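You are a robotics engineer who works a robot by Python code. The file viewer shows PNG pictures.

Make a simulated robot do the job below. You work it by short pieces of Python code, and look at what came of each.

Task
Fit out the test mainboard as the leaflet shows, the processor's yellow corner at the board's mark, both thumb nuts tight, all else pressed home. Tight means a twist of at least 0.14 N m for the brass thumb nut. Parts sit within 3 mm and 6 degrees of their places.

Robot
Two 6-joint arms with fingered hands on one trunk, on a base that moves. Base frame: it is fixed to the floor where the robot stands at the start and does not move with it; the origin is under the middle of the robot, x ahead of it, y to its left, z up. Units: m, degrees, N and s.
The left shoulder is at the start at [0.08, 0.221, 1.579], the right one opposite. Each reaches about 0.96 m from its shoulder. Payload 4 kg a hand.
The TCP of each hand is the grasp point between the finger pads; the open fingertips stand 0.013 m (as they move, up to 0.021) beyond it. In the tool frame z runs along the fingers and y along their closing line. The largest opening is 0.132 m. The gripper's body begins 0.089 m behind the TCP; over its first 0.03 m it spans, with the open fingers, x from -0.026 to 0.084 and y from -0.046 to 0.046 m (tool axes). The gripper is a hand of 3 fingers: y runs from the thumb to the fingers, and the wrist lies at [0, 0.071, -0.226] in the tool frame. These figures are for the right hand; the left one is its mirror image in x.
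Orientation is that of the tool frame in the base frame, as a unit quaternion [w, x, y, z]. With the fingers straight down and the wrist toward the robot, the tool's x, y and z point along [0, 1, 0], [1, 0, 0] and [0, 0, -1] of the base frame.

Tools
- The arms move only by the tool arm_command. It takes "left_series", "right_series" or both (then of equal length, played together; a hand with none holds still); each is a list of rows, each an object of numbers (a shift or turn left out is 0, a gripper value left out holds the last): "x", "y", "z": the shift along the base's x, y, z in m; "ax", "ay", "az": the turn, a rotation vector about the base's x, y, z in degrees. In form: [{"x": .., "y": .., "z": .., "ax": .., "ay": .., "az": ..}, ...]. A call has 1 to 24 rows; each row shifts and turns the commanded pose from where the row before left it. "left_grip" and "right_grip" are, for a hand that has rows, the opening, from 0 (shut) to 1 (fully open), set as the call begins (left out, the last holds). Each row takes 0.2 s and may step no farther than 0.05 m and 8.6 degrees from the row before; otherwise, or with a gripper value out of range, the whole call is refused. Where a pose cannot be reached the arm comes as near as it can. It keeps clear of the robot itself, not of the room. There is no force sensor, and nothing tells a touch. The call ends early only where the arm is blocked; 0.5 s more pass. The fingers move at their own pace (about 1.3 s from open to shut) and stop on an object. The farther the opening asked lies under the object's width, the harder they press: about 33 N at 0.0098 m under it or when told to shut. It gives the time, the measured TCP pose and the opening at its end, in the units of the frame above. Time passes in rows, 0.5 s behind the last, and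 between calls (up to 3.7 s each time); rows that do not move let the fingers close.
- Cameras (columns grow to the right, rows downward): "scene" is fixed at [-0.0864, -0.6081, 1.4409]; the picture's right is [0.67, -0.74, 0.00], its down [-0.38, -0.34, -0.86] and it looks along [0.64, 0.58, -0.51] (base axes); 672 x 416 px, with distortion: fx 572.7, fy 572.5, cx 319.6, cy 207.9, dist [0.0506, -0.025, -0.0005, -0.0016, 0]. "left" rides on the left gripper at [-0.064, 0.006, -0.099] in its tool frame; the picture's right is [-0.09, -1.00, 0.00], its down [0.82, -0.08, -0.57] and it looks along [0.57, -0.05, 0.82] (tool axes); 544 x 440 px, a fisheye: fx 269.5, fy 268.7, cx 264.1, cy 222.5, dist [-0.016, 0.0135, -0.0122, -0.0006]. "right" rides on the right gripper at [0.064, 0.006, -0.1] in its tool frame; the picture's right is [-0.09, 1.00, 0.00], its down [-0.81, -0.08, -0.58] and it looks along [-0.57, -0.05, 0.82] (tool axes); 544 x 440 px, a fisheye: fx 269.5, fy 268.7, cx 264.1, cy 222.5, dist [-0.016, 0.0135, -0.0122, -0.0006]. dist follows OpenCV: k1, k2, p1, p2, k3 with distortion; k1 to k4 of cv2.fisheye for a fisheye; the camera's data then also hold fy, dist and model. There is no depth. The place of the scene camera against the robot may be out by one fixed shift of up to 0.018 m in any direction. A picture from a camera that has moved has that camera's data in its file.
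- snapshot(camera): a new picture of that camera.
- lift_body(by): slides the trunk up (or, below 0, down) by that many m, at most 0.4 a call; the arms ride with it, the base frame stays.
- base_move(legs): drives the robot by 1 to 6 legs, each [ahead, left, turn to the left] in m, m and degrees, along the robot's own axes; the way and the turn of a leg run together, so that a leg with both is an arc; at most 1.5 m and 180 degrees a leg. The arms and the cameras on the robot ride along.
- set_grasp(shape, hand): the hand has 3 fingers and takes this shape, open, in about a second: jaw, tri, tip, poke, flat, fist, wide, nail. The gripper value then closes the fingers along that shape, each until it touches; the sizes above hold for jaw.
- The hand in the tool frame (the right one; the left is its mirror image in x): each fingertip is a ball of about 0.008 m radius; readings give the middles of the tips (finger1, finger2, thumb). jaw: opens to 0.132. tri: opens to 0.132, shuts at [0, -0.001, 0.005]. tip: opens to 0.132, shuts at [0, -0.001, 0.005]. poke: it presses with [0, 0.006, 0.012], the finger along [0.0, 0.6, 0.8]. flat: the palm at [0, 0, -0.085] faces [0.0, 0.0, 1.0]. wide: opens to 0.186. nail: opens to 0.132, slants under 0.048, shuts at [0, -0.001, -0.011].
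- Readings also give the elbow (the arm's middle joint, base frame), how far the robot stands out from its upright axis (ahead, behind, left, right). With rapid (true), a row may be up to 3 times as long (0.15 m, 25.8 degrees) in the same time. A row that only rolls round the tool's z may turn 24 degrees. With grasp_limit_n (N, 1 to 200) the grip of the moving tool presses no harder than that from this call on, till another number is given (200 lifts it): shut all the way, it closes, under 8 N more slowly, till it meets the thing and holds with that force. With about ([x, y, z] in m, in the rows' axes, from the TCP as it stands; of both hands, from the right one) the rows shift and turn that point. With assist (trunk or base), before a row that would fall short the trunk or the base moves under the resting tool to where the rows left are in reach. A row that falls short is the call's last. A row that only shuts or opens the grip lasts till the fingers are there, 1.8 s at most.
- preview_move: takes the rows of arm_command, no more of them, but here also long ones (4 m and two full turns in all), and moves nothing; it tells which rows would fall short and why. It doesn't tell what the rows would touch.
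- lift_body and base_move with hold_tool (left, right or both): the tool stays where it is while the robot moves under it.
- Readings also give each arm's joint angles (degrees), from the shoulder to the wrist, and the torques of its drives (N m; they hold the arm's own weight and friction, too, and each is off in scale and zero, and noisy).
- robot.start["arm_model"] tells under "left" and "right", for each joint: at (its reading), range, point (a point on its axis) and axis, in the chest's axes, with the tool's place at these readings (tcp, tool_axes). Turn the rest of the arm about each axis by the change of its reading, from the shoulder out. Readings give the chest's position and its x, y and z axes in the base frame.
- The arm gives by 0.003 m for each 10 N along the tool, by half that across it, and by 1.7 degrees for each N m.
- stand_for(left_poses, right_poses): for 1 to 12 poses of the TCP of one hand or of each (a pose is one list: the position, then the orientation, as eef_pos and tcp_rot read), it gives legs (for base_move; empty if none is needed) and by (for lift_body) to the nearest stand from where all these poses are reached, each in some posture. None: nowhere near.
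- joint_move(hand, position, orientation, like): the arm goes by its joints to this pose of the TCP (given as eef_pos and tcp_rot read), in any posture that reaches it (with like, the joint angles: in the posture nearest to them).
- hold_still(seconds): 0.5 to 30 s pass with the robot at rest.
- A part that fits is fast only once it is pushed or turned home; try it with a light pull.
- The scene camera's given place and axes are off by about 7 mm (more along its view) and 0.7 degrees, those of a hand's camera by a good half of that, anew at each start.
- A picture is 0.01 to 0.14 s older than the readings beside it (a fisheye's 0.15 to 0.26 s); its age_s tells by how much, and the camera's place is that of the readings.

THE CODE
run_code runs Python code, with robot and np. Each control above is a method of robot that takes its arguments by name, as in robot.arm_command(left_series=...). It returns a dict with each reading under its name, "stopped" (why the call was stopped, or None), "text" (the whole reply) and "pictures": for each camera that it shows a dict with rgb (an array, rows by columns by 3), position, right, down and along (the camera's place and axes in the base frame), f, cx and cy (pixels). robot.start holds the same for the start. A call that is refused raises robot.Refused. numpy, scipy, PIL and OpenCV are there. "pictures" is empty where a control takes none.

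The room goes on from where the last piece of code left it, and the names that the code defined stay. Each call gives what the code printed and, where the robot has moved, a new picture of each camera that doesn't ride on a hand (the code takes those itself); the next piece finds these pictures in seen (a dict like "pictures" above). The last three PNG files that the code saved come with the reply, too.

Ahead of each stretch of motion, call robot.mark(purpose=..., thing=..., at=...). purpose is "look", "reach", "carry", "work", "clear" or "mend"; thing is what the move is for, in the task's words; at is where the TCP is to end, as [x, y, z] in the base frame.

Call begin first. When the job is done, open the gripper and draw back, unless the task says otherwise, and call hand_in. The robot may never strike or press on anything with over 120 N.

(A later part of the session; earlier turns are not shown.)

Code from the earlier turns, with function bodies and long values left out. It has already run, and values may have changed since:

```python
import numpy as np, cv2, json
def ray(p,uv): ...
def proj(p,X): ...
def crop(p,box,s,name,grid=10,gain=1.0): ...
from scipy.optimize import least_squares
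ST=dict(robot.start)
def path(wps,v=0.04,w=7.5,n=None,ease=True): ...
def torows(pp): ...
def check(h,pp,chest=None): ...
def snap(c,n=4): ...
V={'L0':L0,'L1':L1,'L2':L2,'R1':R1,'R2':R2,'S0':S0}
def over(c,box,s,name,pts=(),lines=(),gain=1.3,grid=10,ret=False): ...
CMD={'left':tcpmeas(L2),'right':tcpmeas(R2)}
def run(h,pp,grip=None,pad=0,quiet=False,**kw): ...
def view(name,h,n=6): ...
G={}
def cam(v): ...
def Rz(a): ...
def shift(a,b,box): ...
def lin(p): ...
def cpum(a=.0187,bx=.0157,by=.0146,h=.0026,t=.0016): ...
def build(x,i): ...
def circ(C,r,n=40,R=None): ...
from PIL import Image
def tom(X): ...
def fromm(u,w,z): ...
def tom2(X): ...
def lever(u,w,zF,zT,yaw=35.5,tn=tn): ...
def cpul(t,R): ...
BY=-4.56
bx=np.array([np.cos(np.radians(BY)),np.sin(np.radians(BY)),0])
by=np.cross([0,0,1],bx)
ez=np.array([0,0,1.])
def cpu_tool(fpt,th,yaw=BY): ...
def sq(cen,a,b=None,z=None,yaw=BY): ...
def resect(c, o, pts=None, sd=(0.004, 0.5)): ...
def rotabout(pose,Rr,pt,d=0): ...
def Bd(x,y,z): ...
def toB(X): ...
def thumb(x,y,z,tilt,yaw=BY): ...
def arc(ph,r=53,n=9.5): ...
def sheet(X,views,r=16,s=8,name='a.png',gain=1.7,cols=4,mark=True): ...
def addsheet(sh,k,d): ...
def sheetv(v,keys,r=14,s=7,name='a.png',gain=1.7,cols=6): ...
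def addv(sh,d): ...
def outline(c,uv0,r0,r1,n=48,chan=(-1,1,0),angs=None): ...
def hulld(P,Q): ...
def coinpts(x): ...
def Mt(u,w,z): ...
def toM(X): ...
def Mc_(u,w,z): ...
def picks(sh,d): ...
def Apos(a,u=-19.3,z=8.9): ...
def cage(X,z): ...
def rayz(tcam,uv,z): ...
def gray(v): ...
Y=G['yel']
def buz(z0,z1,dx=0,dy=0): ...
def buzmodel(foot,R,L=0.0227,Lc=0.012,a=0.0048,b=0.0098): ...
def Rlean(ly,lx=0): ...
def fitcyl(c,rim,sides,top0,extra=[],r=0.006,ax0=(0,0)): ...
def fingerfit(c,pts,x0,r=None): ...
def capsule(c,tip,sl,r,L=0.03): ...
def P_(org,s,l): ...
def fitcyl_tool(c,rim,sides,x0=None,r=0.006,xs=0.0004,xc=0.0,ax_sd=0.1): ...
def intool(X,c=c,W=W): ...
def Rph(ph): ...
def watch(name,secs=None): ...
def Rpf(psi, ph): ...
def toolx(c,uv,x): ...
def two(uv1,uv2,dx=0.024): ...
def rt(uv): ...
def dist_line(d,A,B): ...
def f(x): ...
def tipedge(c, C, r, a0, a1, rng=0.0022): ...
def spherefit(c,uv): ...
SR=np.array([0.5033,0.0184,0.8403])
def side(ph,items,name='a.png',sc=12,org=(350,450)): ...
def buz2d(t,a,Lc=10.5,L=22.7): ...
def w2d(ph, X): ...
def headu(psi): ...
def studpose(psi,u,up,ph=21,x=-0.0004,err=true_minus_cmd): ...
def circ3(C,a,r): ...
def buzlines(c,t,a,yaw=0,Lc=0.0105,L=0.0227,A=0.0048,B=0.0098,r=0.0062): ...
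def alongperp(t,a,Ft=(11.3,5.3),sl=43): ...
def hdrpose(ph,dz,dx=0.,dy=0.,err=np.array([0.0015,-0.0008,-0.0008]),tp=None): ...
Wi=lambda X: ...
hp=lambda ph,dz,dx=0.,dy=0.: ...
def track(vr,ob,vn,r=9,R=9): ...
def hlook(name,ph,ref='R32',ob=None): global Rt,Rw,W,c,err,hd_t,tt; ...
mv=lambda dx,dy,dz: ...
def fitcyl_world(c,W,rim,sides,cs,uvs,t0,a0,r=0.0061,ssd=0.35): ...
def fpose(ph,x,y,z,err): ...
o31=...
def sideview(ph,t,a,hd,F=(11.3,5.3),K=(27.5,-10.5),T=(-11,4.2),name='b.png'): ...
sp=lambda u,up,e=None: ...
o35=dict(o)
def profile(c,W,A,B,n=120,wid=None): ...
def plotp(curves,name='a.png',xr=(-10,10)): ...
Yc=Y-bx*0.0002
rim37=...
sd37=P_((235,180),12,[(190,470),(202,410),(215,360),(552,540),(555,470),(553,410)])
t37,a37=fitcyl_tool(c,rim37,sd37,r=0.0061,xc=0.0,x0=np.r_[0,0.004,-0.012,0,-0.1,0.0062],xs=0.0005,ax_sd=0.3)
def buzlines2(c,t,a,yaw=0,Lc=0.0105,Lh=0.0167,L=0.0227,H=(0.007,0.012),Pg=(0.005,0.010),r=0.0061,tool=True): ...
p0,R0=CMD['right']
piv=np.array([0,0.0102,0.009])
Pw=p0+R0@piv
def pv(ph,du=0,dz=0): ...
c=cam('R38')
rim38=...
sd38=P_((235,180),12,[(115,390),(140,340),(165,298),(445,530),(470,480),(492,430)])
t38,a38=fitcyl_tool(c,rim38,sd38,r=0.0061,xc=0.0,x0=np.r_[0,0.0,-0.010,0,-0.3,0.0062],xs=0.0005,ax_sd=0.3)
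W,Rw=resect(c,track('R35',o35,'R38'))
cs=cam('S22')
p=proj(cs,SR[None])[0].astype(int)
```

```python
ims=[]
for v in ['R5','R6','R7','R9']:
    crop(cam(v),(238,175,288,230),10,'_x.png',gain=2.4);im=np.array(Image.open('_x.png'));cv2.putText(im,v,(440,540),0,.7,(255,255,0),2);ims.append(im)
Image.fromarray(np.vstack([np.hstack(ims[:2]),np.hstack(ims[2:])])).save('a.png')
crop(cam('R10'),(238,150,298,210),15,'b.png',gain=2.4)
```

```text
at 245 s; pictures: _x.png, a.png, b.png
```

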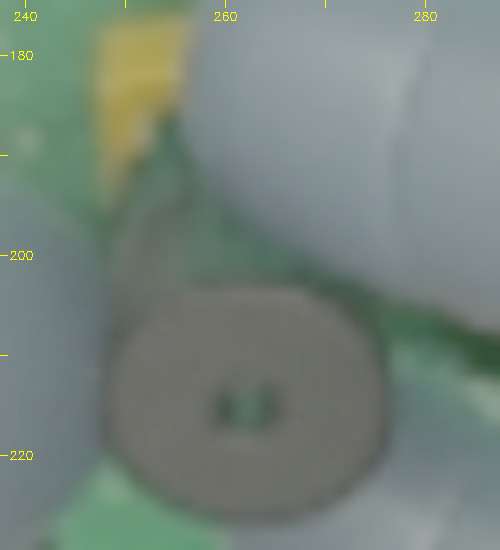

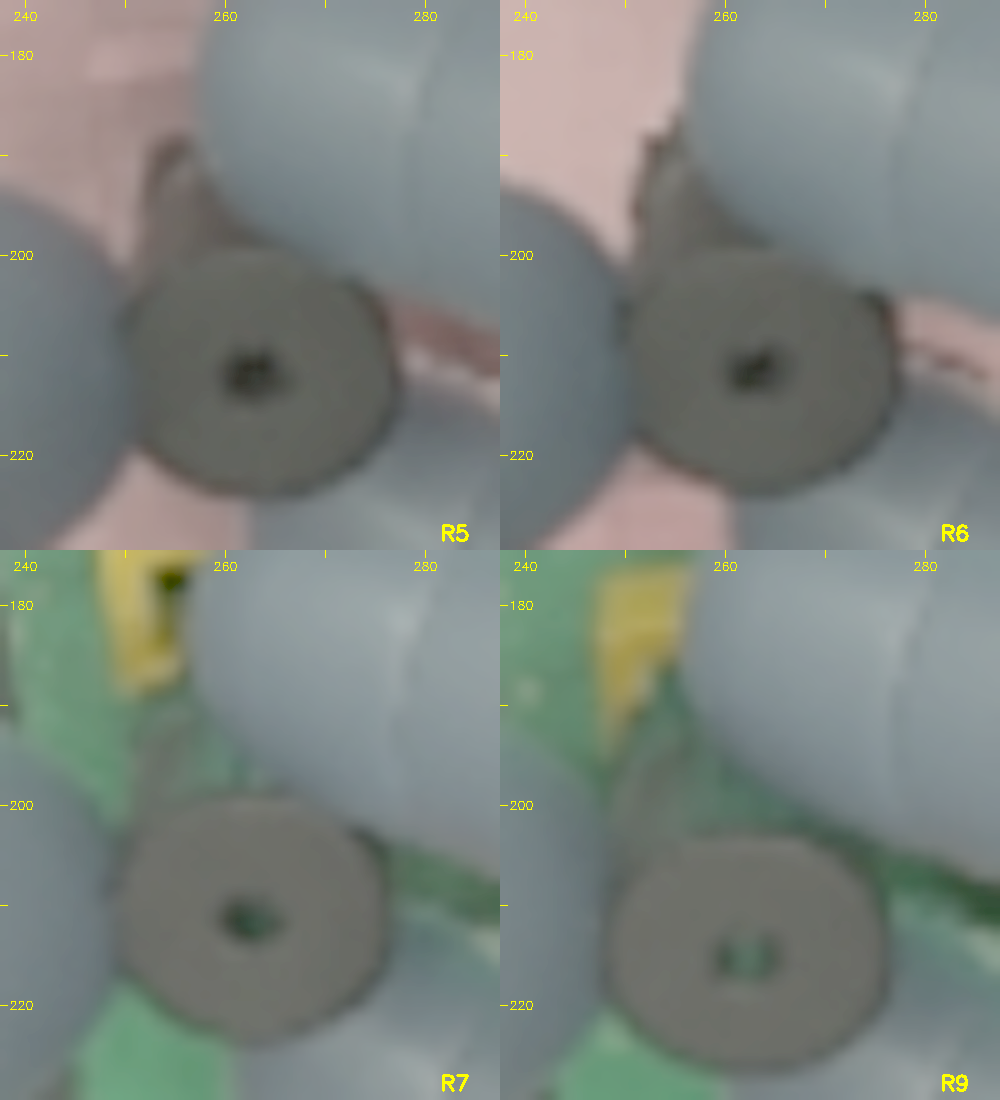

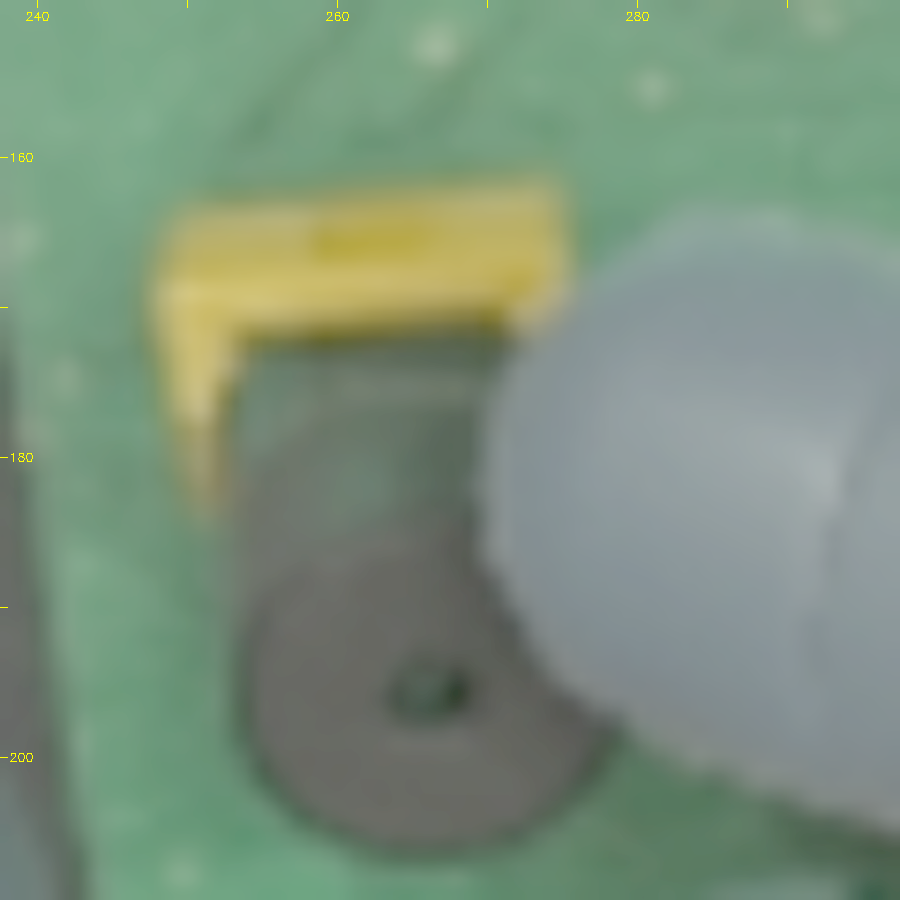

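```python
def corner(c,t,a,yaw,hx,hy,L,sx=1,sy=-1):
    e=np.cross(a,[1,0,0]);e/=np.linalg.norm(e)
    if e[1]<0: e=-e
    f=np.array([1,0,0])-a*a[0];f/=np.linalg.norm(f)
    g=np.radians(yaw);e,f=e*np.cos(g)-f*np.sin(g),f*np.cos(g)+e*np.sin(g)   # +yaw: front end toward tool +x
    tt,Rt=c['tcp'];return proj(c,(tt+Rt@(t-L*a+sx*hx*f+sy*hy*e))[None])[0]
rim6=P_((238-50,175),10,[(628,345),(645,292),(695,255),(760,245),(830,262),(880,300),(902,365),(888,430),(840,478),(770,497),(700,485),(645,440),(626,395)])
t6,a6=fitcyl_tool(cam('R6'),rim6,[],r=0.0061,xc=0.0,x0=np.r_[0,0.003,-0.002,0,0,0.0062],xs=0.0005,ax_sd=0.3)
rim4=P_((238,150),16,[(212,585),(230,500),(290,440),(385,415),(490,432),(565,495),(598,590),(575,680),(505,745),(400,770),(300,740),(230,675)])
c4=cam('R4')
t4,a4=fitcyl_tool(c4,rim4,[],r=0.00615,xc=0.0,x0=np.r_[0,0.003,0.017,0,0,0.0062],xs=0.0007,ax_sd=0.3)
up=np.array([0,0,-1.])
for hx,hy,L in [(0.0035,0.006,0.0167),(0.00375,0.0058,0.0175),(0.004,0.0056,0.018)]:
    print(hx,hy,L,'R6',corner(cam('R6'),t6,up,0,hx,hy,L).round(1),'(252.3,188.2)  R4',corner(c4,t4,up,0,hx,hy,L).round(1),corner(c4,t4,up,0,hx,hy,L,1,1).round(1),'(251.8,167.8) (272.2,166.2)')
print('tongue R6',corner(cam('R6'),t6,up,0,0.0025,0.005,0.0227).round(1),corner(cam('R6'),t6,up,0,0.0025,0.0045,0.0237).round(1),'(255.3,184.5)')
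```

```text
top [ 1.7  3.6 -1.7] shoulder [-0.   4.2 10.1] foot [-1.5  4.7 20.7] lean y -2.8 x 8.0 r 6.00 rms 0.40
top [ 1.   3.2 22.9] shoulder [ 0.   3.9 34.8] foot [-0.9  4.5 45.5] lean y -3.3 x 4.8 r 6.17 rms 0.28
0.0035 0.006 0.0167 R6 [250.1 187.7] (252.3,188.2)  R4 [251.1 168.3] [272.7 166.3] (251.8,167.8) (272.2,166.2)
0.00375 0.0058 0.0175 R6 [250.5 186.4] (252.3,188.2)  R4 [251.5 167.3] [272.3 165.4] (251.8,167.8) (272.2,166.2)
0.004 0.0056 0.018 R6 [250.9 185.4] (252.3,188.2)  R4 [251.8 166.5] [271.8 164.7] (251.8,167.8) (272.2,166.2)
tongue R6 [252.8 183.6] [253.8 182.7] (255.3,184.5)
at 245 s; pictures: none, as the robot has not moved
```

```python
def fitbuz(c,rim,sides,sho,cors,x0,dims=(0.0105,0.0036,0.0057,0.0168,0.0025,0.005,0.0227),xc=0,xs=0.0005,r=0.0061,fix=None,verbose=True):
    Lc,hx,hy,Lh,px,py,L=dims
    tt,Rt=c['tcp'];o=Rt.T@(c['position']-tt); rr=ray(c,rim)@Rt; rs=ray(c,sides)@Rt if len(sides) else []; rh=ray(c,sho)@Rt if len(sho) else np.zeros((0,3))
    def un(x):
        a=np.array([x[3],x[4],-1.]);return x[:3],a/np.linalg.norm(a)
    def f(x):
        t,a=un(x); r_=x[6];res=[]
        for rays,C in ((rr,t),(rh,t-Lc*a)):
            s=((C-o)@a)/(rays@a); P=o+rays*s[:,None]; res+=list((np.linalg.norm(P-C,axis=1)-r_)/0.00025)
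        for d in rs:
            n=np.cross(d,a);n/=np.linalg.norm(n);res.append((abs((t-o)@n)-r_)/0.0004)
        for kind,sx,sy,uv in cors:
            res+=list((corner(c,t,a,x[5],*((hx,hy,Lh) if kind=='h' else (px,py,L)),sx,sy)-uv)/0.6)
        res+=[((t-Lc*a)[0]-xc)/xs,(r_-r)/0.0002,x[5]/40]
        return np.array(res)
    s=least_squares(f,np.r_[x0[:5],0,r],x_scale=[1e-3]*3+[.05]*2+[5,1e-3]);t,a=un(s.x);sd=np.sqrt(np.diag(np.linalg.pinv(s.jac.T@s.jac)))
    if verbose: print('top',(t*1e3).round(1),'shoulder',((t-Lc*a)*1e3).round(1),'foot',((t-L*a)*1e3).round(1),'lean y %.1f x %.1f yaw %.1f+-%.1f r %.2f'%(np.degrees(np.arctan2(a[1],-a[2])),np.degrees(np.arctan2(a[0],-a[2])),s.x[5],sd[5],s.x[6]*1e3),'corner res',s.fun[-3-2*len(cors):-3].round(1))
    return t,a,s.x[5]
sho4=P_((238,150),16,[(262,335),(320,302),(400,287),(490,305)])
_=fitbuz(c4,rim4,[],sho4,[('h',1,-1,(251.8,167.8)),('h',1,1,(272.2,166.2))],np.r_[t4,0,0],xs=0.001)
c37=cam('R37');sho37=P_((245,186),22,[(205,478),(270,415),(350,385),(450,362),(600,388),(700,435),(765,490)])
b37=fitbuz(c37,rim37,sd37,sho37,[('h',1,-1,(254.5,198.3)),('p',1,-1,(258,194.5))],np.r_[t37,0,-0.05])
c38=cam('R38');sho38=P_((245,182),22,[(135,450),(230,392),(330,385),(420,400),(520,475),(600,545)])
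b38=fitbuz(c38,rim38,sd38,sho38,[('h',1,-1,(254.3,193.5))],np.r_[t38,0,-0.25])
H_=(0.0072,0.0114)
over(c38,(235,182,290,242),15,'a.png',lines=buzlines2(c38,b38[0],b38[1],yaw=b38[2],H=H_),gain=2.4)
over(c37,(240,182,295,242),15,'b.png',lines=buzlines2(c37,b37[0],b37[1],yaw=b37[2],H=H_),gain=2.4)
```

```text
top [ 0.9  3.2 23.2] shoulder [ 0.8  3.2 33.7] foot [ 0.7  3.2 45.9] lean y 0.0 x 0.3 yaw 0.9+-2.7 r 6.26 corner res [-0.1  0.5  0.1  0.5]
top [  0.1   3.9 -12.1] shoulder [ 0.2  4.7 -1.6] foot [ 0.3  5.5 10.5] lean y -4.1 x -0.6 yaw 8.7+-3.1 r 6.24 corner res [ 0.7  0.5 -0.9 -0.5]
top [ 0.1 -0.3 -9.3] shoulder [0.2 2.2 0.9] foot [ 0.3  5.1 12.8] lean y -13.7 x -0.4 yaw 21.6+-3.5 r 6.21 corner res [-0.1 -0.1]
at 245 s; pictures: a.png, b.png
```

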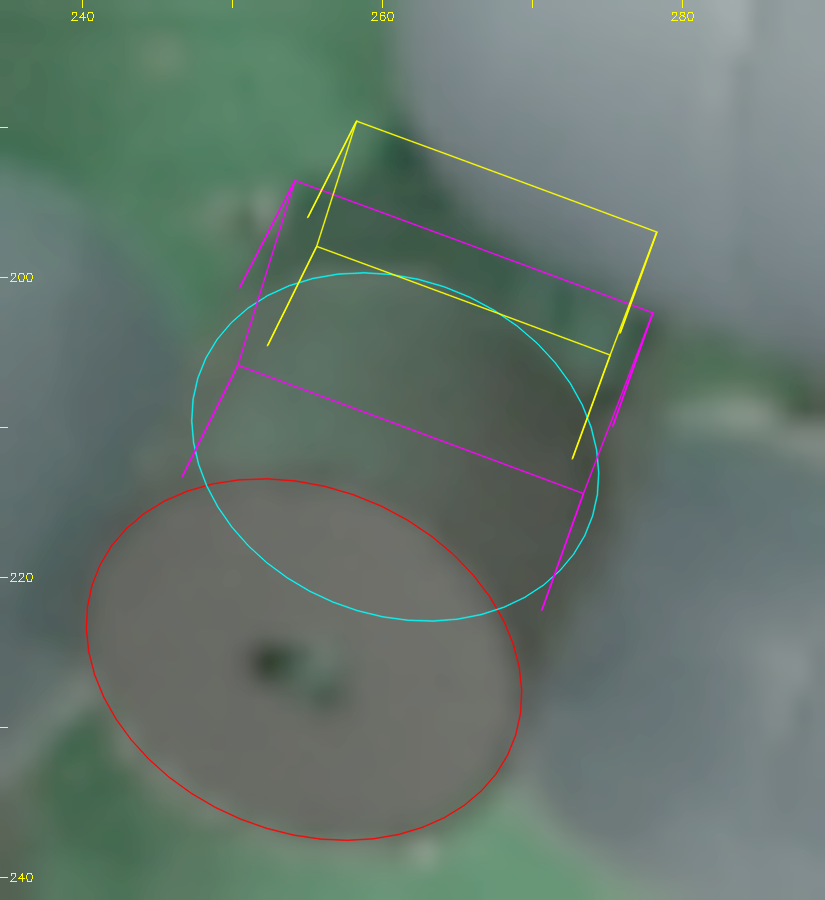

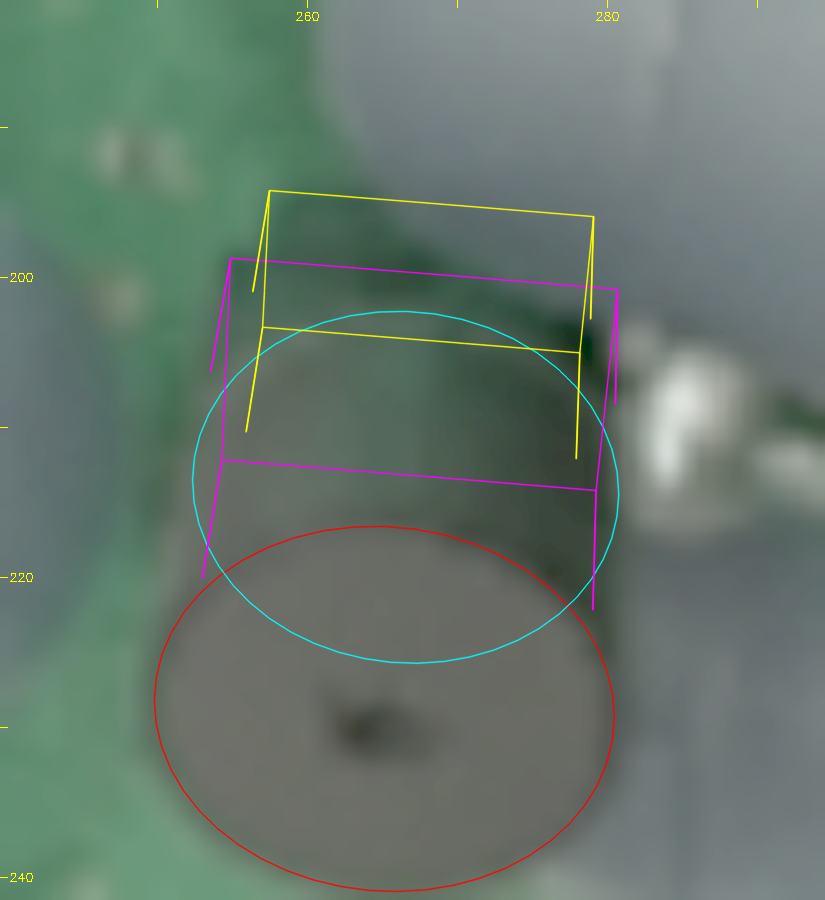

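```python
foot_t=np.array([0.0003,0.0056,0.0128])
def hp2(psi,ph,dx,dy,dz,err,tp=None):
    tp=foot_t if tp is None else tp
    R=Rpf(psi,ph); return (Yc+bx*dx/1e3+by*dy/1e3+ez*dz/1e3-R@tp-err,R)
eG=np.array([0.0023,-0.0014,-0.0006])
hv=hp2(97,8,0,0,2.8,eG)
robot.mark(purpose='carry',thing='buzzer',at=hv[0].tolist())
p0,R0=CMD['right']
a=(p0+[0,-0.004,0.011],R0); b=hp2(96,8,4,6,13,eG); d=hp2(97,8,0,0,8,eG)
pp=path([CMD['right'],a,b,d,hv],n=12)
print(check('right',pp)); print(robot.preview_move(right_series=torows(pp))['text'][:30], a[0],b[0])
run('right',pp,pad=3)
print(ST['right_fingertips'])
view('R39','right'); c=cam('R39'); V['S23']=snap('scene',8); G['dv_S23']=G['dv_S0']
crop(c,(232,175,297,240),14,'a.png',gain=2.2)
crop(cam('S23'),(282,262,312,295),27,'b.png',gain=2.4)
sh=sheetv('R39',['hsL','cA','cB','cC','cD','cF','r1f','r2f','studL','yel'],name='c.png')
```

```text
([14, 13, 12, 11, 11, 11, 10, 10, 10, 10, 10, 11, 11], array([ -47.,    1.,    0.,   69.,  -35., -103.,  -48.]))
every row is in reach
right fi [ 0.500608   -0.00169348  0.85037362] [ 0.46043204 -0.05525661  0.85169761]
right t247.6 at [ 0.4585 -0.0622  0.8417] err mm [ 2.5 -1.3  0.2] deg [-0.17  0.23 -0.24] w 0.0065 q [-46.9, 1.4, 0.0, 68.5, -35.7, -102.9, -47.5] tau [-1.14, 5.4, -2.44, 7.59, -0.53, -0.66, 0.3] stopped None
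[[0.0115, 0.0109, 0.0048], [-0.0125, 0.0123, 0.0054], [-0.0001, -0.0113, 0.0042]]
at 248 s; pictures: scene, a.png, b.png, c.png
```

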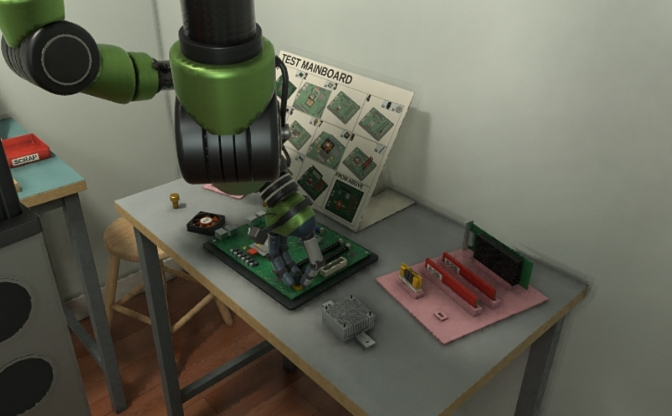

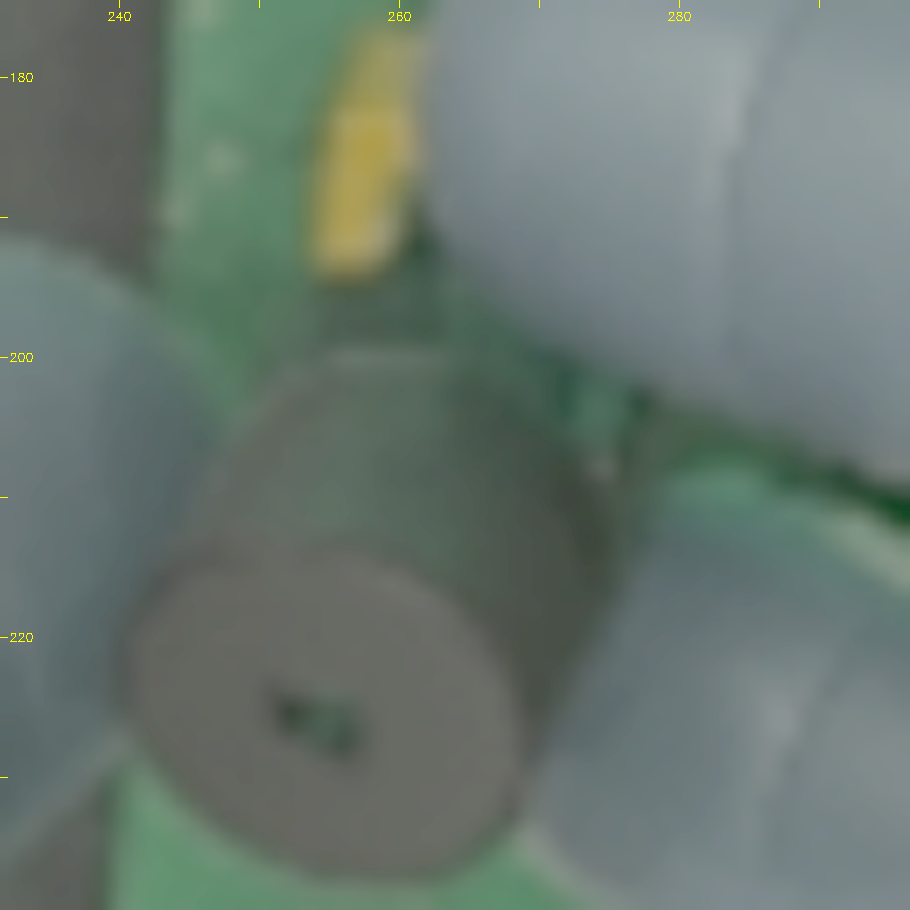

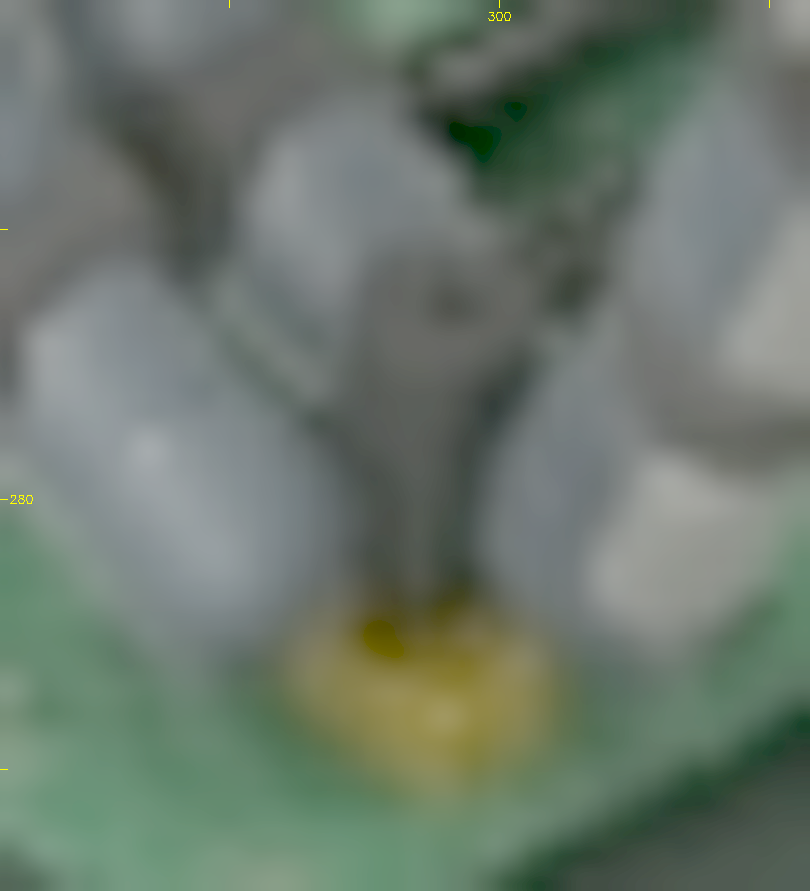

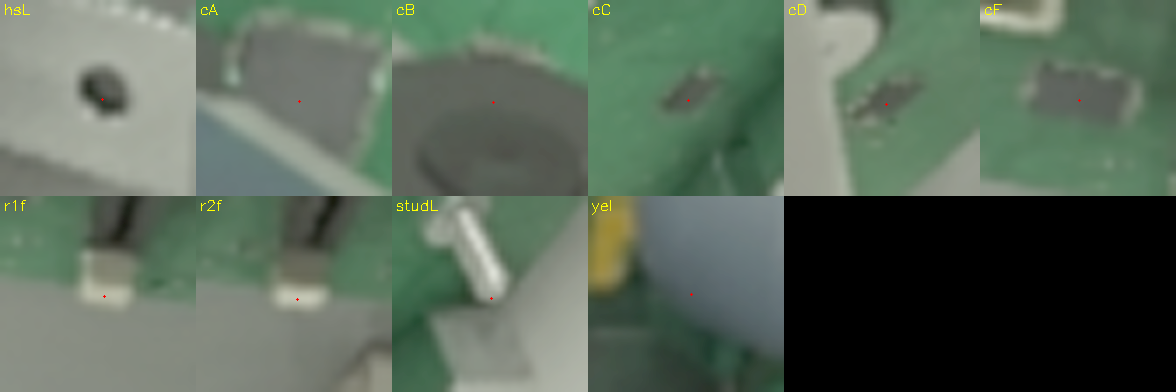

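```python
o=picks(sh,{'hsL':(104,90),'cA':(302,88),'cC':(690,93),'cD':(887,98),'cF':(1083,93),'r1f':(105,296),'r2f':(301,297)})
o39=dict(o)
W,Rw=resect(c,o); tt,Rt=c['tcp']; err=(tt-CMD['right'][0])-(W(Y)-Y); print('err',err*1e3)
rim39=P_((232,175),14,[(120,680),(135,620),(180,572),(245,548),(320,548),(395,570),(460,615),(508,680),(526,750),(515,815),(470,862),(395,884),(310,875),(225,838),(160,785),(128,730)])
sd39=P_((232,175),14,[(190,505),(220,450),(255,400),(560,690),(595,630),(625,560)])
sho39=P_((232,175),14,[(265,390),(330,352),(390,346),(450,352),(530,400),(600,470)])
b39=fitbuz(c,rim39,sd39,sho39,[('h',1,-1,(254.0,194.0))],np.r_[t38,0,-0.25])
hdl=[W(np.array(sq(Yc,0.00295,0.0055))),W(np.array(sq(Yc,0.0046,0.0071)))]
over(c,(232,175,297,240),14,'a.png',lines=buzlines2(c,b39[0],b39[1],yaw=b39[2],H=H_)+hdl,gain=2.2)
def toboard(c,W,t,a,yaw):
    tt,Rt=c['tcp'];B=Rz(-BY);f=lambda p:(B@(tt+Rt@p-W(Yc))*1e3).round(1);ab=B@Rt@a
    e=np.cross(a,[1,0,0]);e/=np.linalg.norm(e);e*=np.sign(e[1]);ff=np.array([1,0,0])-a*a[0];g=np.radians(yaw);e=e*np.cos(g)-ff*np.sin(g);eb=B@Rt@e
    print('BOARD top',f(t),'foot',f(t-0.0227*a),'lean x %.1f y %.1f, twist %.1f'%(np.degrees(np.arctan2(ab[0],ab[2])),np.degrees(np.arctan2(ab[1],ab[2])),np.degrees(np.arctan2(-eb[0],eb[1]))),'fingers',[f(np.array(x)) for x in c['st']['right_fingertips']])
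toboard(c,W,*b39)
crop(c,(246,182,286,212),24,'b.png',gain=2.2)
cs=cam('S23');over(cs,(282,262,312,295),27,'c.png',lines=[l-(W(Y)-Y) for l in buzlines2(c,b39[0],b39[1],yaw=b39[2],H=H_)+hdl[1:]],gain=2.4)
```

```text
t [ 0.4574 -0.0623  0.8409] ypr [-0.01 -0.19 -0.14] sd [0.23 0.21 0.39] [0.14 0.19 0.08] rms px 0.21
world seen shifted by mm [-0.78  0.28 -0.54] {'hsL': [0.0, 0.0], 'cA': [0.0, 0.1], 'cC': [0.0, -0.1], 'cD': [0.2, 0.1], 'cF': [-0.3, 0.6], 'r1f': [0.2, -0.4], 'r2f': [-0.2, -0.2]}
err [ 2.84486994 -1.89497496  0.51897188]
top [-0.2 -0.4 -8.9] shoulder [0.2 2.5 1.2] foot [ 0.6  5.9 12.9] lean y -16.2 x -2.0 yaw 12.5+-3.5 r 6.27 corner res [0.  0.1]
BOARD top [ 1.7 -3.2 26.2] foot [ 0.2 -0.3  3.8] lean x 3.6 y -7.4, twist -1.4 fingers [array([-11.6,   3.6,  11.1]), array([11.6,  9.6, 10.2]), array([  4. , -15.6,  14.8])]
at 248 s; pictures: a.png, b.png, c.png
```

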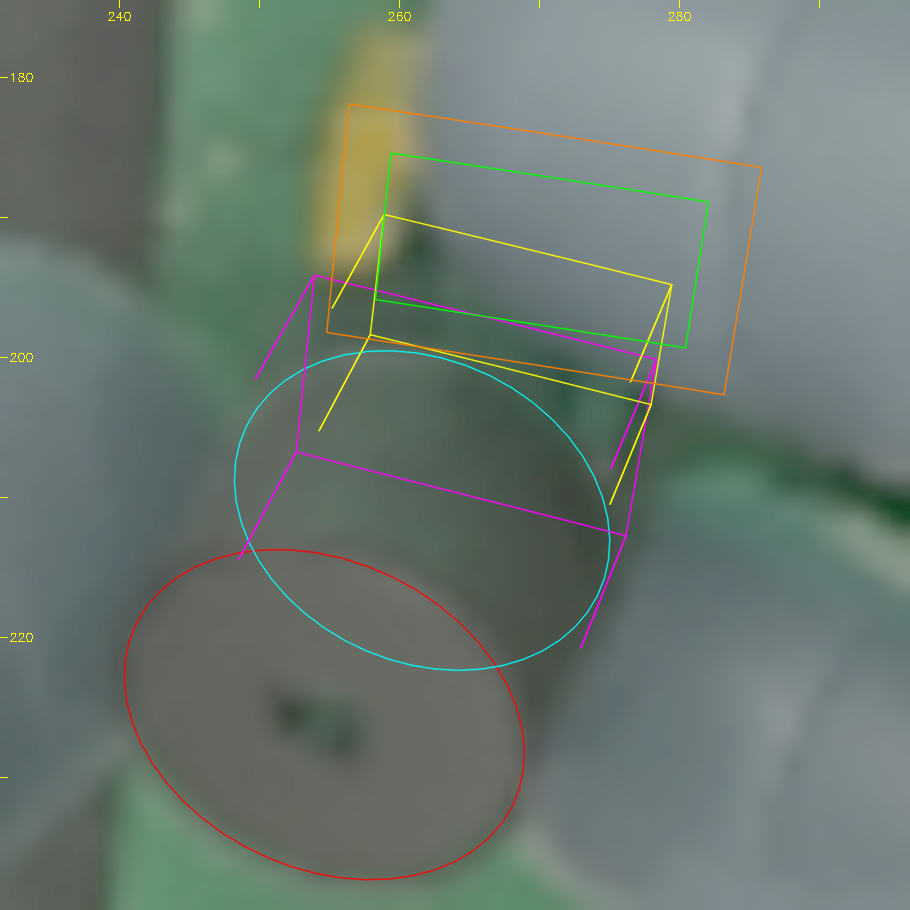

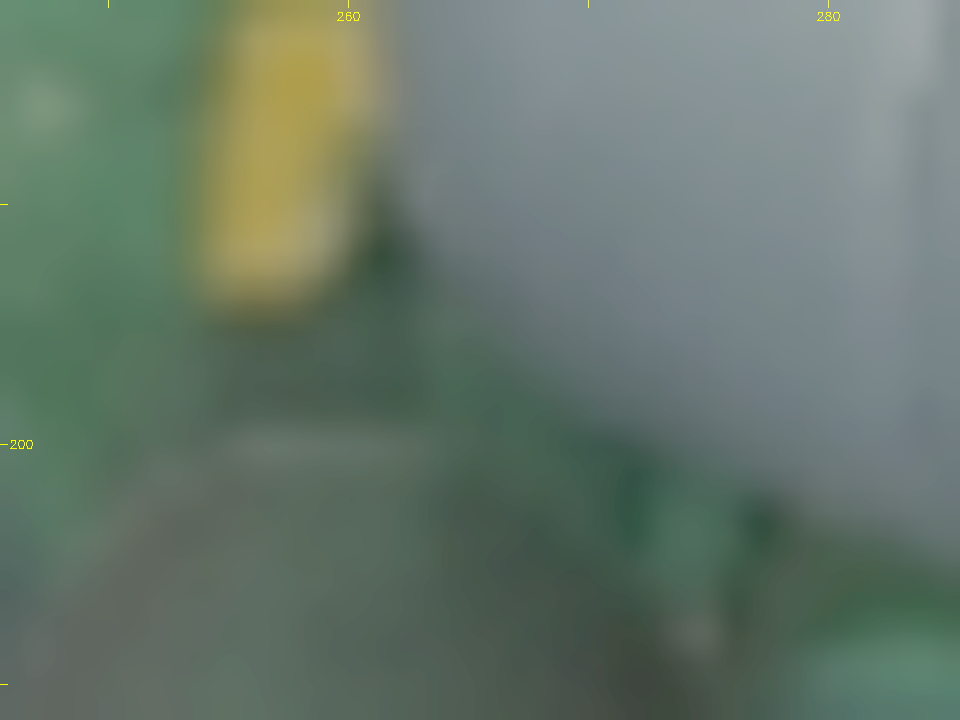

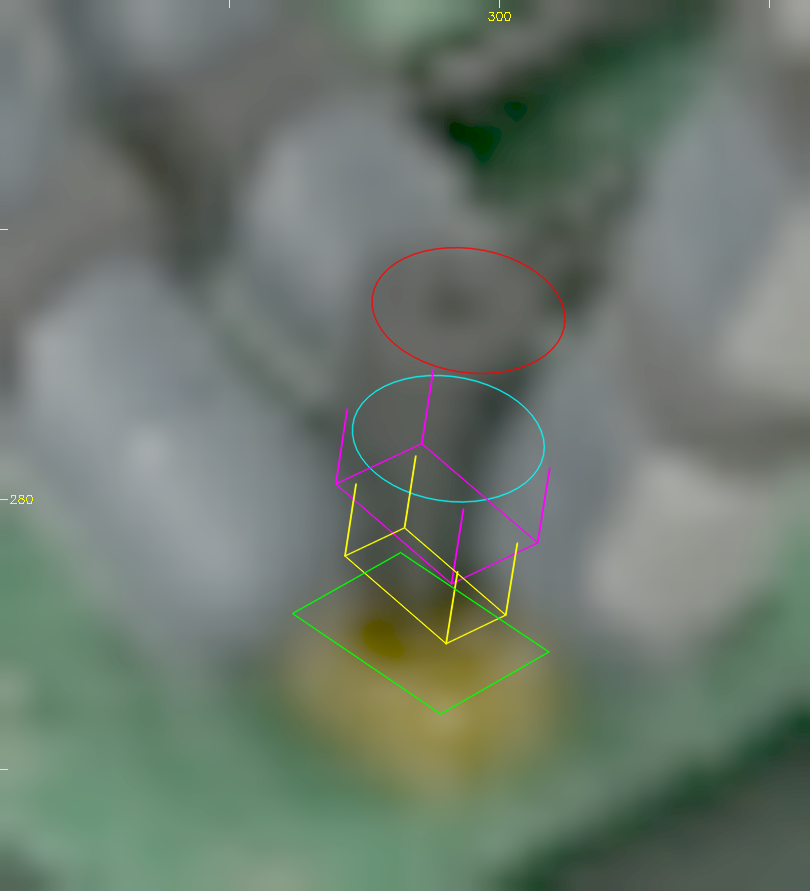

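```python
def sph(c,C,r):
    v=C-c['position'];v/=np.linalg.norm(v);return circ3w(C,v,r)
def circ3w(C,a,r):
    u=np.cross(a,[0,0,1]);u/=np.linalg.norm(u);w=np.cross(a,u);t=np.linspace(0,2*np.pi,50);return C+r*(np.outer(np.cos(t),u)+np.outer(np.sin(t),w))
ims=[]
for v,sv,ob in [('R39','S23',o39),('R38','S22',track('R35',o35,'R38')),('R19','S15',None),('R34','S20',track('R31',o31,'R34'))]:
    cc=cam(v);cs=cam(sv)
    if ob is None: d=np.array([-0.46,-0.49,0.13])/1e3
    else:
        Wv,_=resect(cc,ob); d=Wv(cc['tcp'][0])-cc['tcp'][0]
    t_,R_=cc['tcp'];ls=[]
    Fp=[(11.8,11.3,5.3,7.7),(-11.8,11.3,5.3,7.7),(0,-11,4.2,9.2)] if v!='R19' else [(11.8,10.4,5.5,7.7),(-11.8,10.4,5.5,7.7),(0,-11,4.2,9.2)]
    ls=[sph(cs,t_+R_@np.array(x[:3])/1e3-d,x[3]/1e3) for x in Fp]+[sq(Yc,0.0046,0.0071),sq(G['r1n'],0.003,0.003),sq(G['r2n'],0.003,0.003)]
    p=proj(cs,t_[None])[0].round().astype(int)
    over(cs,(p[0]-22,p[1]-14,p[0]+14,p[1]+18),14,'_x.png',lines=ls,gain=2.0);ims.append(np.array(Image.open('_x.png')))
Image.fromarray(np.vstack([np.hstack(ims[:2]),np.hstack(ims[2:])])).save('a.png')
```

```text
t [ 0.4574 -0.0623  0.8409] ypr [-0.01 -0.19 -0.14] sd [0.23 0.21 0.39] [0.14 0.19 0.08] rms px 0.21
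world seen shifted by mm [-0.78  0.28 -0.54] {'hsL': [0.0, 0.0], 'cA': [0.0, 0.1], 'cC': [0.0, -0.1], 'cD': [0.2, 0.1], 'cF': [-0.3, 0.6], 'r1f': [0.2, -0.4], 'r2f': [-0.2, -0.2]}
t [5.030e-01 7.000e-04 8.387e-01] ypr [ 0.03 -0.18 -0.12] sd [0.11 0.16 0.26] [0.14 0.15 0.08] rms px 0.33
world seen shifted by mm [ 0.32 -0.07 -0.28] {'hsL': [-0.0, 0.5], 'cA': [-0.5, -0.9], 'cB': [-0.2, -0.1], 'cC': [0.3, 0.2], 'r1f': [-0.2, -0.1], 'r2f': [-0.2, 0.0], 'r1n': [0.7, -0.1], 'r2n': [0.8, 0.1], 'yel': [0.1, 0.3], 'pp': [-0.1, -0.2]}
t [ 0.4573 -0.0693  0.8374] ypr [ 0.01 -0.14 -0.1 ] sd [0.21 0.17 0.35] [0.12 0.16 0.08] rms px 0.18
world seen shifted by mm [ 0.19  0.25 -0.22] {'hsL': [0.0, 0.6], 'cA': [-0.1, 0.0], 'cB': [0.2, -0.4], 'cC': [0.1, 0.1], 'cD': [-0.1, 0.1], 'cF': [-0.2, -0.2], 'r1f': [0.0, -0.1]}
at 248 s; pictures: _x.png, a.png
```

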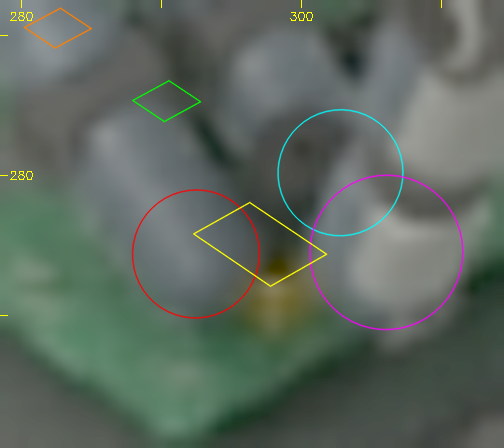

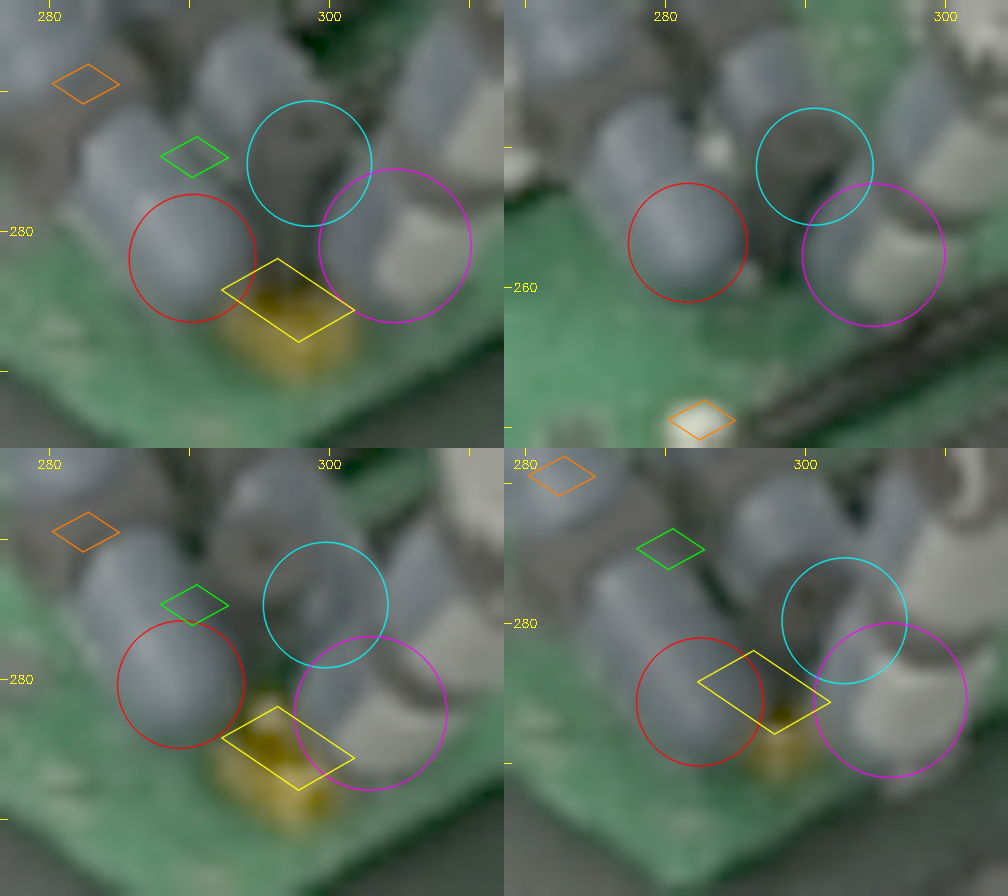

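```python
def hl(name):
    global W,Rw,tt,Rt,err,c
    view(name,'right'); c=cam(name)
    W,Rw=resect(c,track('R39',o39,name)); tt,Rt=c['tcp']; err=(tt-CMD['right'][0])-(W(Y)-Y); print('err',(err*1e3).round(2),ST['right_fingertips'])
    print('buzzer shift vs R39',shift(V['R39'],V[name],(244,214,266,236)),'finger',shift(V['R39'],V[name],(275,170,335,200)))
    toboard(c,W,*b39)
    hdl=[W(np.array(sq(Yc,0.00295,0.0055))),W(np.array(sq(Yc,0.0046,0.0071)))]
    over(c,(232,175,297,240),14,'a.png',lines=hdl,gain=2.2)
    crop(c,(246,182,286,212),24,'b.png',gain=2.0)
robot.mark(purpose='carry',thing='buzzer',at=mv(0.2,0.2,-3.7)[0].tolist())
run('right',[CMD['right'],mv(0.2,0.2,-1.8),mv(0.2,0.2,-3.0),mv(0.2,0.2,-3.7)],pad=2)
hl('R40')
```

```text
right t248.8 at [ 0.4581 -0.0632  0.8383] err mm [ 1.9 -2.5  0.5] deg [-0.17  0.23 -0.35] w 0.0068 q [-47.0, 1.7, 0.0, 67.4, -35.6, -102.3, -46.9] tau [-0.98, 5.41, -2.27, 7.0, -0.45, -0.65, 0.3] stopped None
t [ 0.4568 -0.0623  0.838 ] ypr [-0.18 -0.24 -0.22] sd [0.56 0.21 0.5 ] [0.14 0.27 0.1 ] rms px 0.57
world seen shifted by mm [-1.4   0.17  0.16] {'hsL': [0.0, -1.0], 'cA': [-0.1, 2.1], 'cC': [-0.1, -0.1], 'cD': [0.6, -0.1], 'cF': [-0.4, 0.3], 'r1f': [0.4, -0.3], 'r2f': [-0.1, 0.1]}
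err [ 3.31 -1.85 -0.05] [[0.0115, 0.0109, 0.0048], [-0.0124, 0.011, 0.0058], [-0.0001, -0.0113, 0.0042]]
buzzer shift vs R39 (array([ 0.33, -0.4 ], dtype=float32), 0.808) finger (array([-0.06,  0.04], dtype=float32), 0.995)
BOARD top [ 2.3 -2.9 22. ] foot [ 0.9  0.  -0.5] lean x 3.7 y -7.5, twist -1.4 fingers [array([-11. ,   3.9,   6.9]), array([12.5,  8.5,  5.8]), array([  4.7, -15.3,  10.5])]
at 249 s; pictures: scene, a.png, b.png
```

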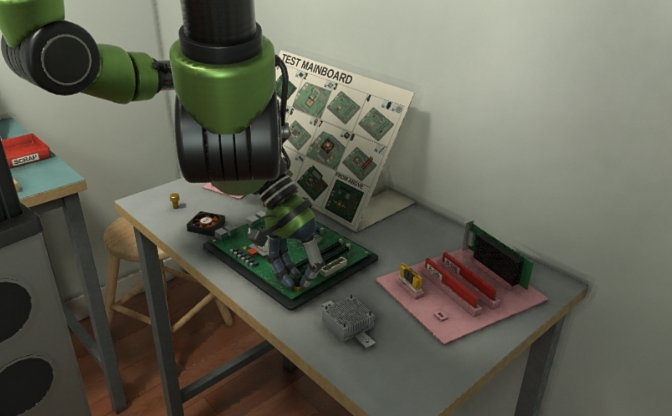

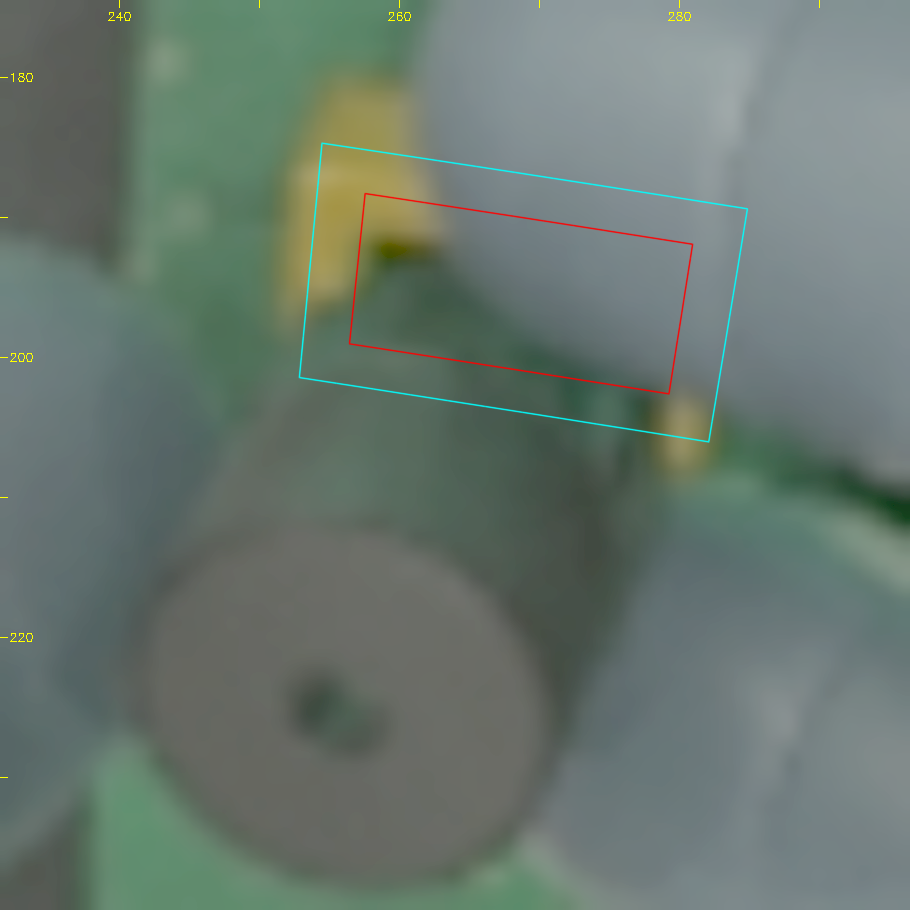

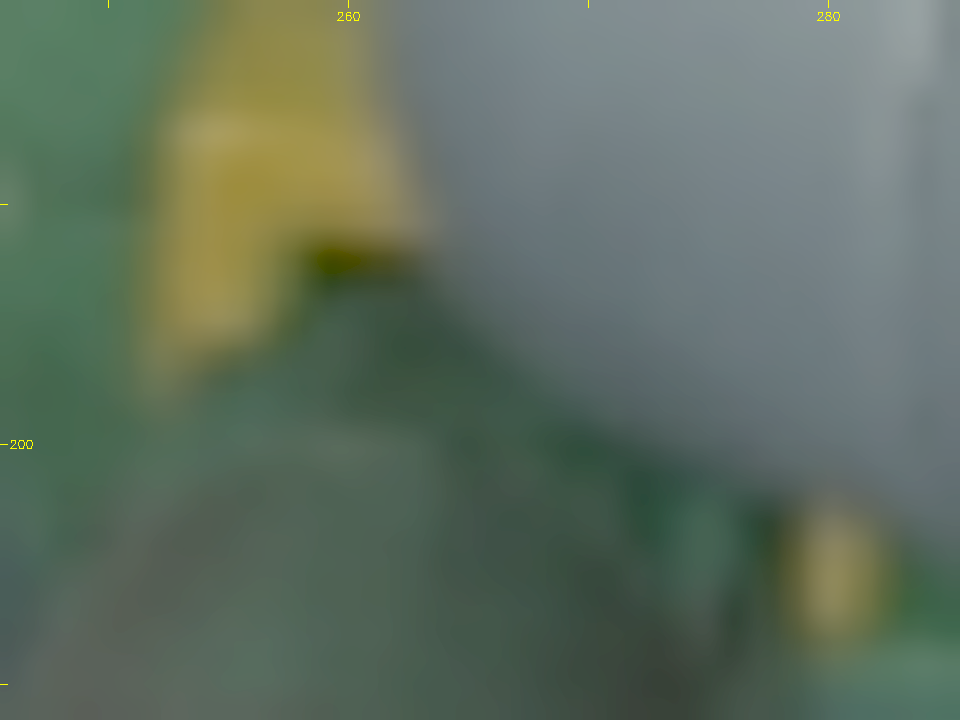

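```python
V['S24']=snap('scene',8); G['dv_S24']=G['dv_S0']
oo=track('R39',o39,'R40'); oo.pop('cA',None); W,Rw=resect(c,oo); tt,Rt=c['tcp']
rim40=P_((232,175),14,[(133,670),(148,605),(195,550),(260,522),(340,522),(415,545),(480,590),(530,660),(550,735),(535,805),(490,858),(410,888),(320,882),(235,845),(172,790),(140,730)])
sd40=P_((232,175),14,[(190,510),(225,450),(262,395),(580,690),(610,630),(640,560)])
sho40=P_((232,175),14,[(275,400),(335,362),(390,352),(450,358),(530,400),(600,470)])
b40=fitbuz(c,rim40,sd40,sho40,[('h',1,-1,(253.3,196.5)),('p',1,-1,(258.3,192.8))],np.r_[t38,0,-0.25],xs=0.003)
toboard(c,W,*b40)
hdl=[W(np.array(sq(Yc,0.00295,0.0055))),W(np.array(sq(Yc,0.0046,0.0071)))]
over(c,(232,175,297,240),14,'a.png',lines=buzlines2(c,b40[0],b40[1],yaw=b40[2],H=H_)+hdl,gain=2.2)
ims=[]
for v in ['S23','S24']:
    crop(cam(v),(286,264,310,294),20,'_x.png',gain=2.2);ims.append(np.array(Image.open('_x.png')))
Image.fromarray(np.hstack(ims)).save('b.png')
cs=cam('S24');over(cs,(286,264,310,294),28,'c.png',lines=[l-(W(Y)-Y) for l in buzlines2(c,b40[0],b40[1],yaw=b40[2],H=H_)+hdl[1:]],gain=2.2)
```

```text
t [ 0.4575 -0.0625  0.8381] ypr [-0.08 -0.04 -0.14] sd [0.42 0.73 0.91] [0.22 0.3  0.23] rms px 0.22
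world seen shifted by mm [-0.68 -0.06  0.25] {'hsL': [0.0, -0.0], 'cC': [-0.3, 0.1], 'cD': [0.4, -0.1], 'cF': [-0.3, 0.3], 'r1f': [0.4, -0.4], 'r2f': [-0.1, 0.0]}
top [  1.4   0.3 -10.8] shoulder [ 0.7  2.7 -0.6] foot [-0.2  5.5 11.3] lean y -13.5 x 4.2 yaw 10.0+-3.3 r 6.21 corner res [ 0.4 -0.3 -0.3  0.6]
BOARD top [-0.1 -2.2 23.6] foot [1.  0.2 1.1] lean x -2.8 y -6.0, twist 1.2 fingers [array([-11.7,   4. ,   6.8]), array([11.8,  8.6,  5.7]), array([  4. , -15.2,  10.4])]
at 249 s; pictures: _x.png, b.png, c.png
```

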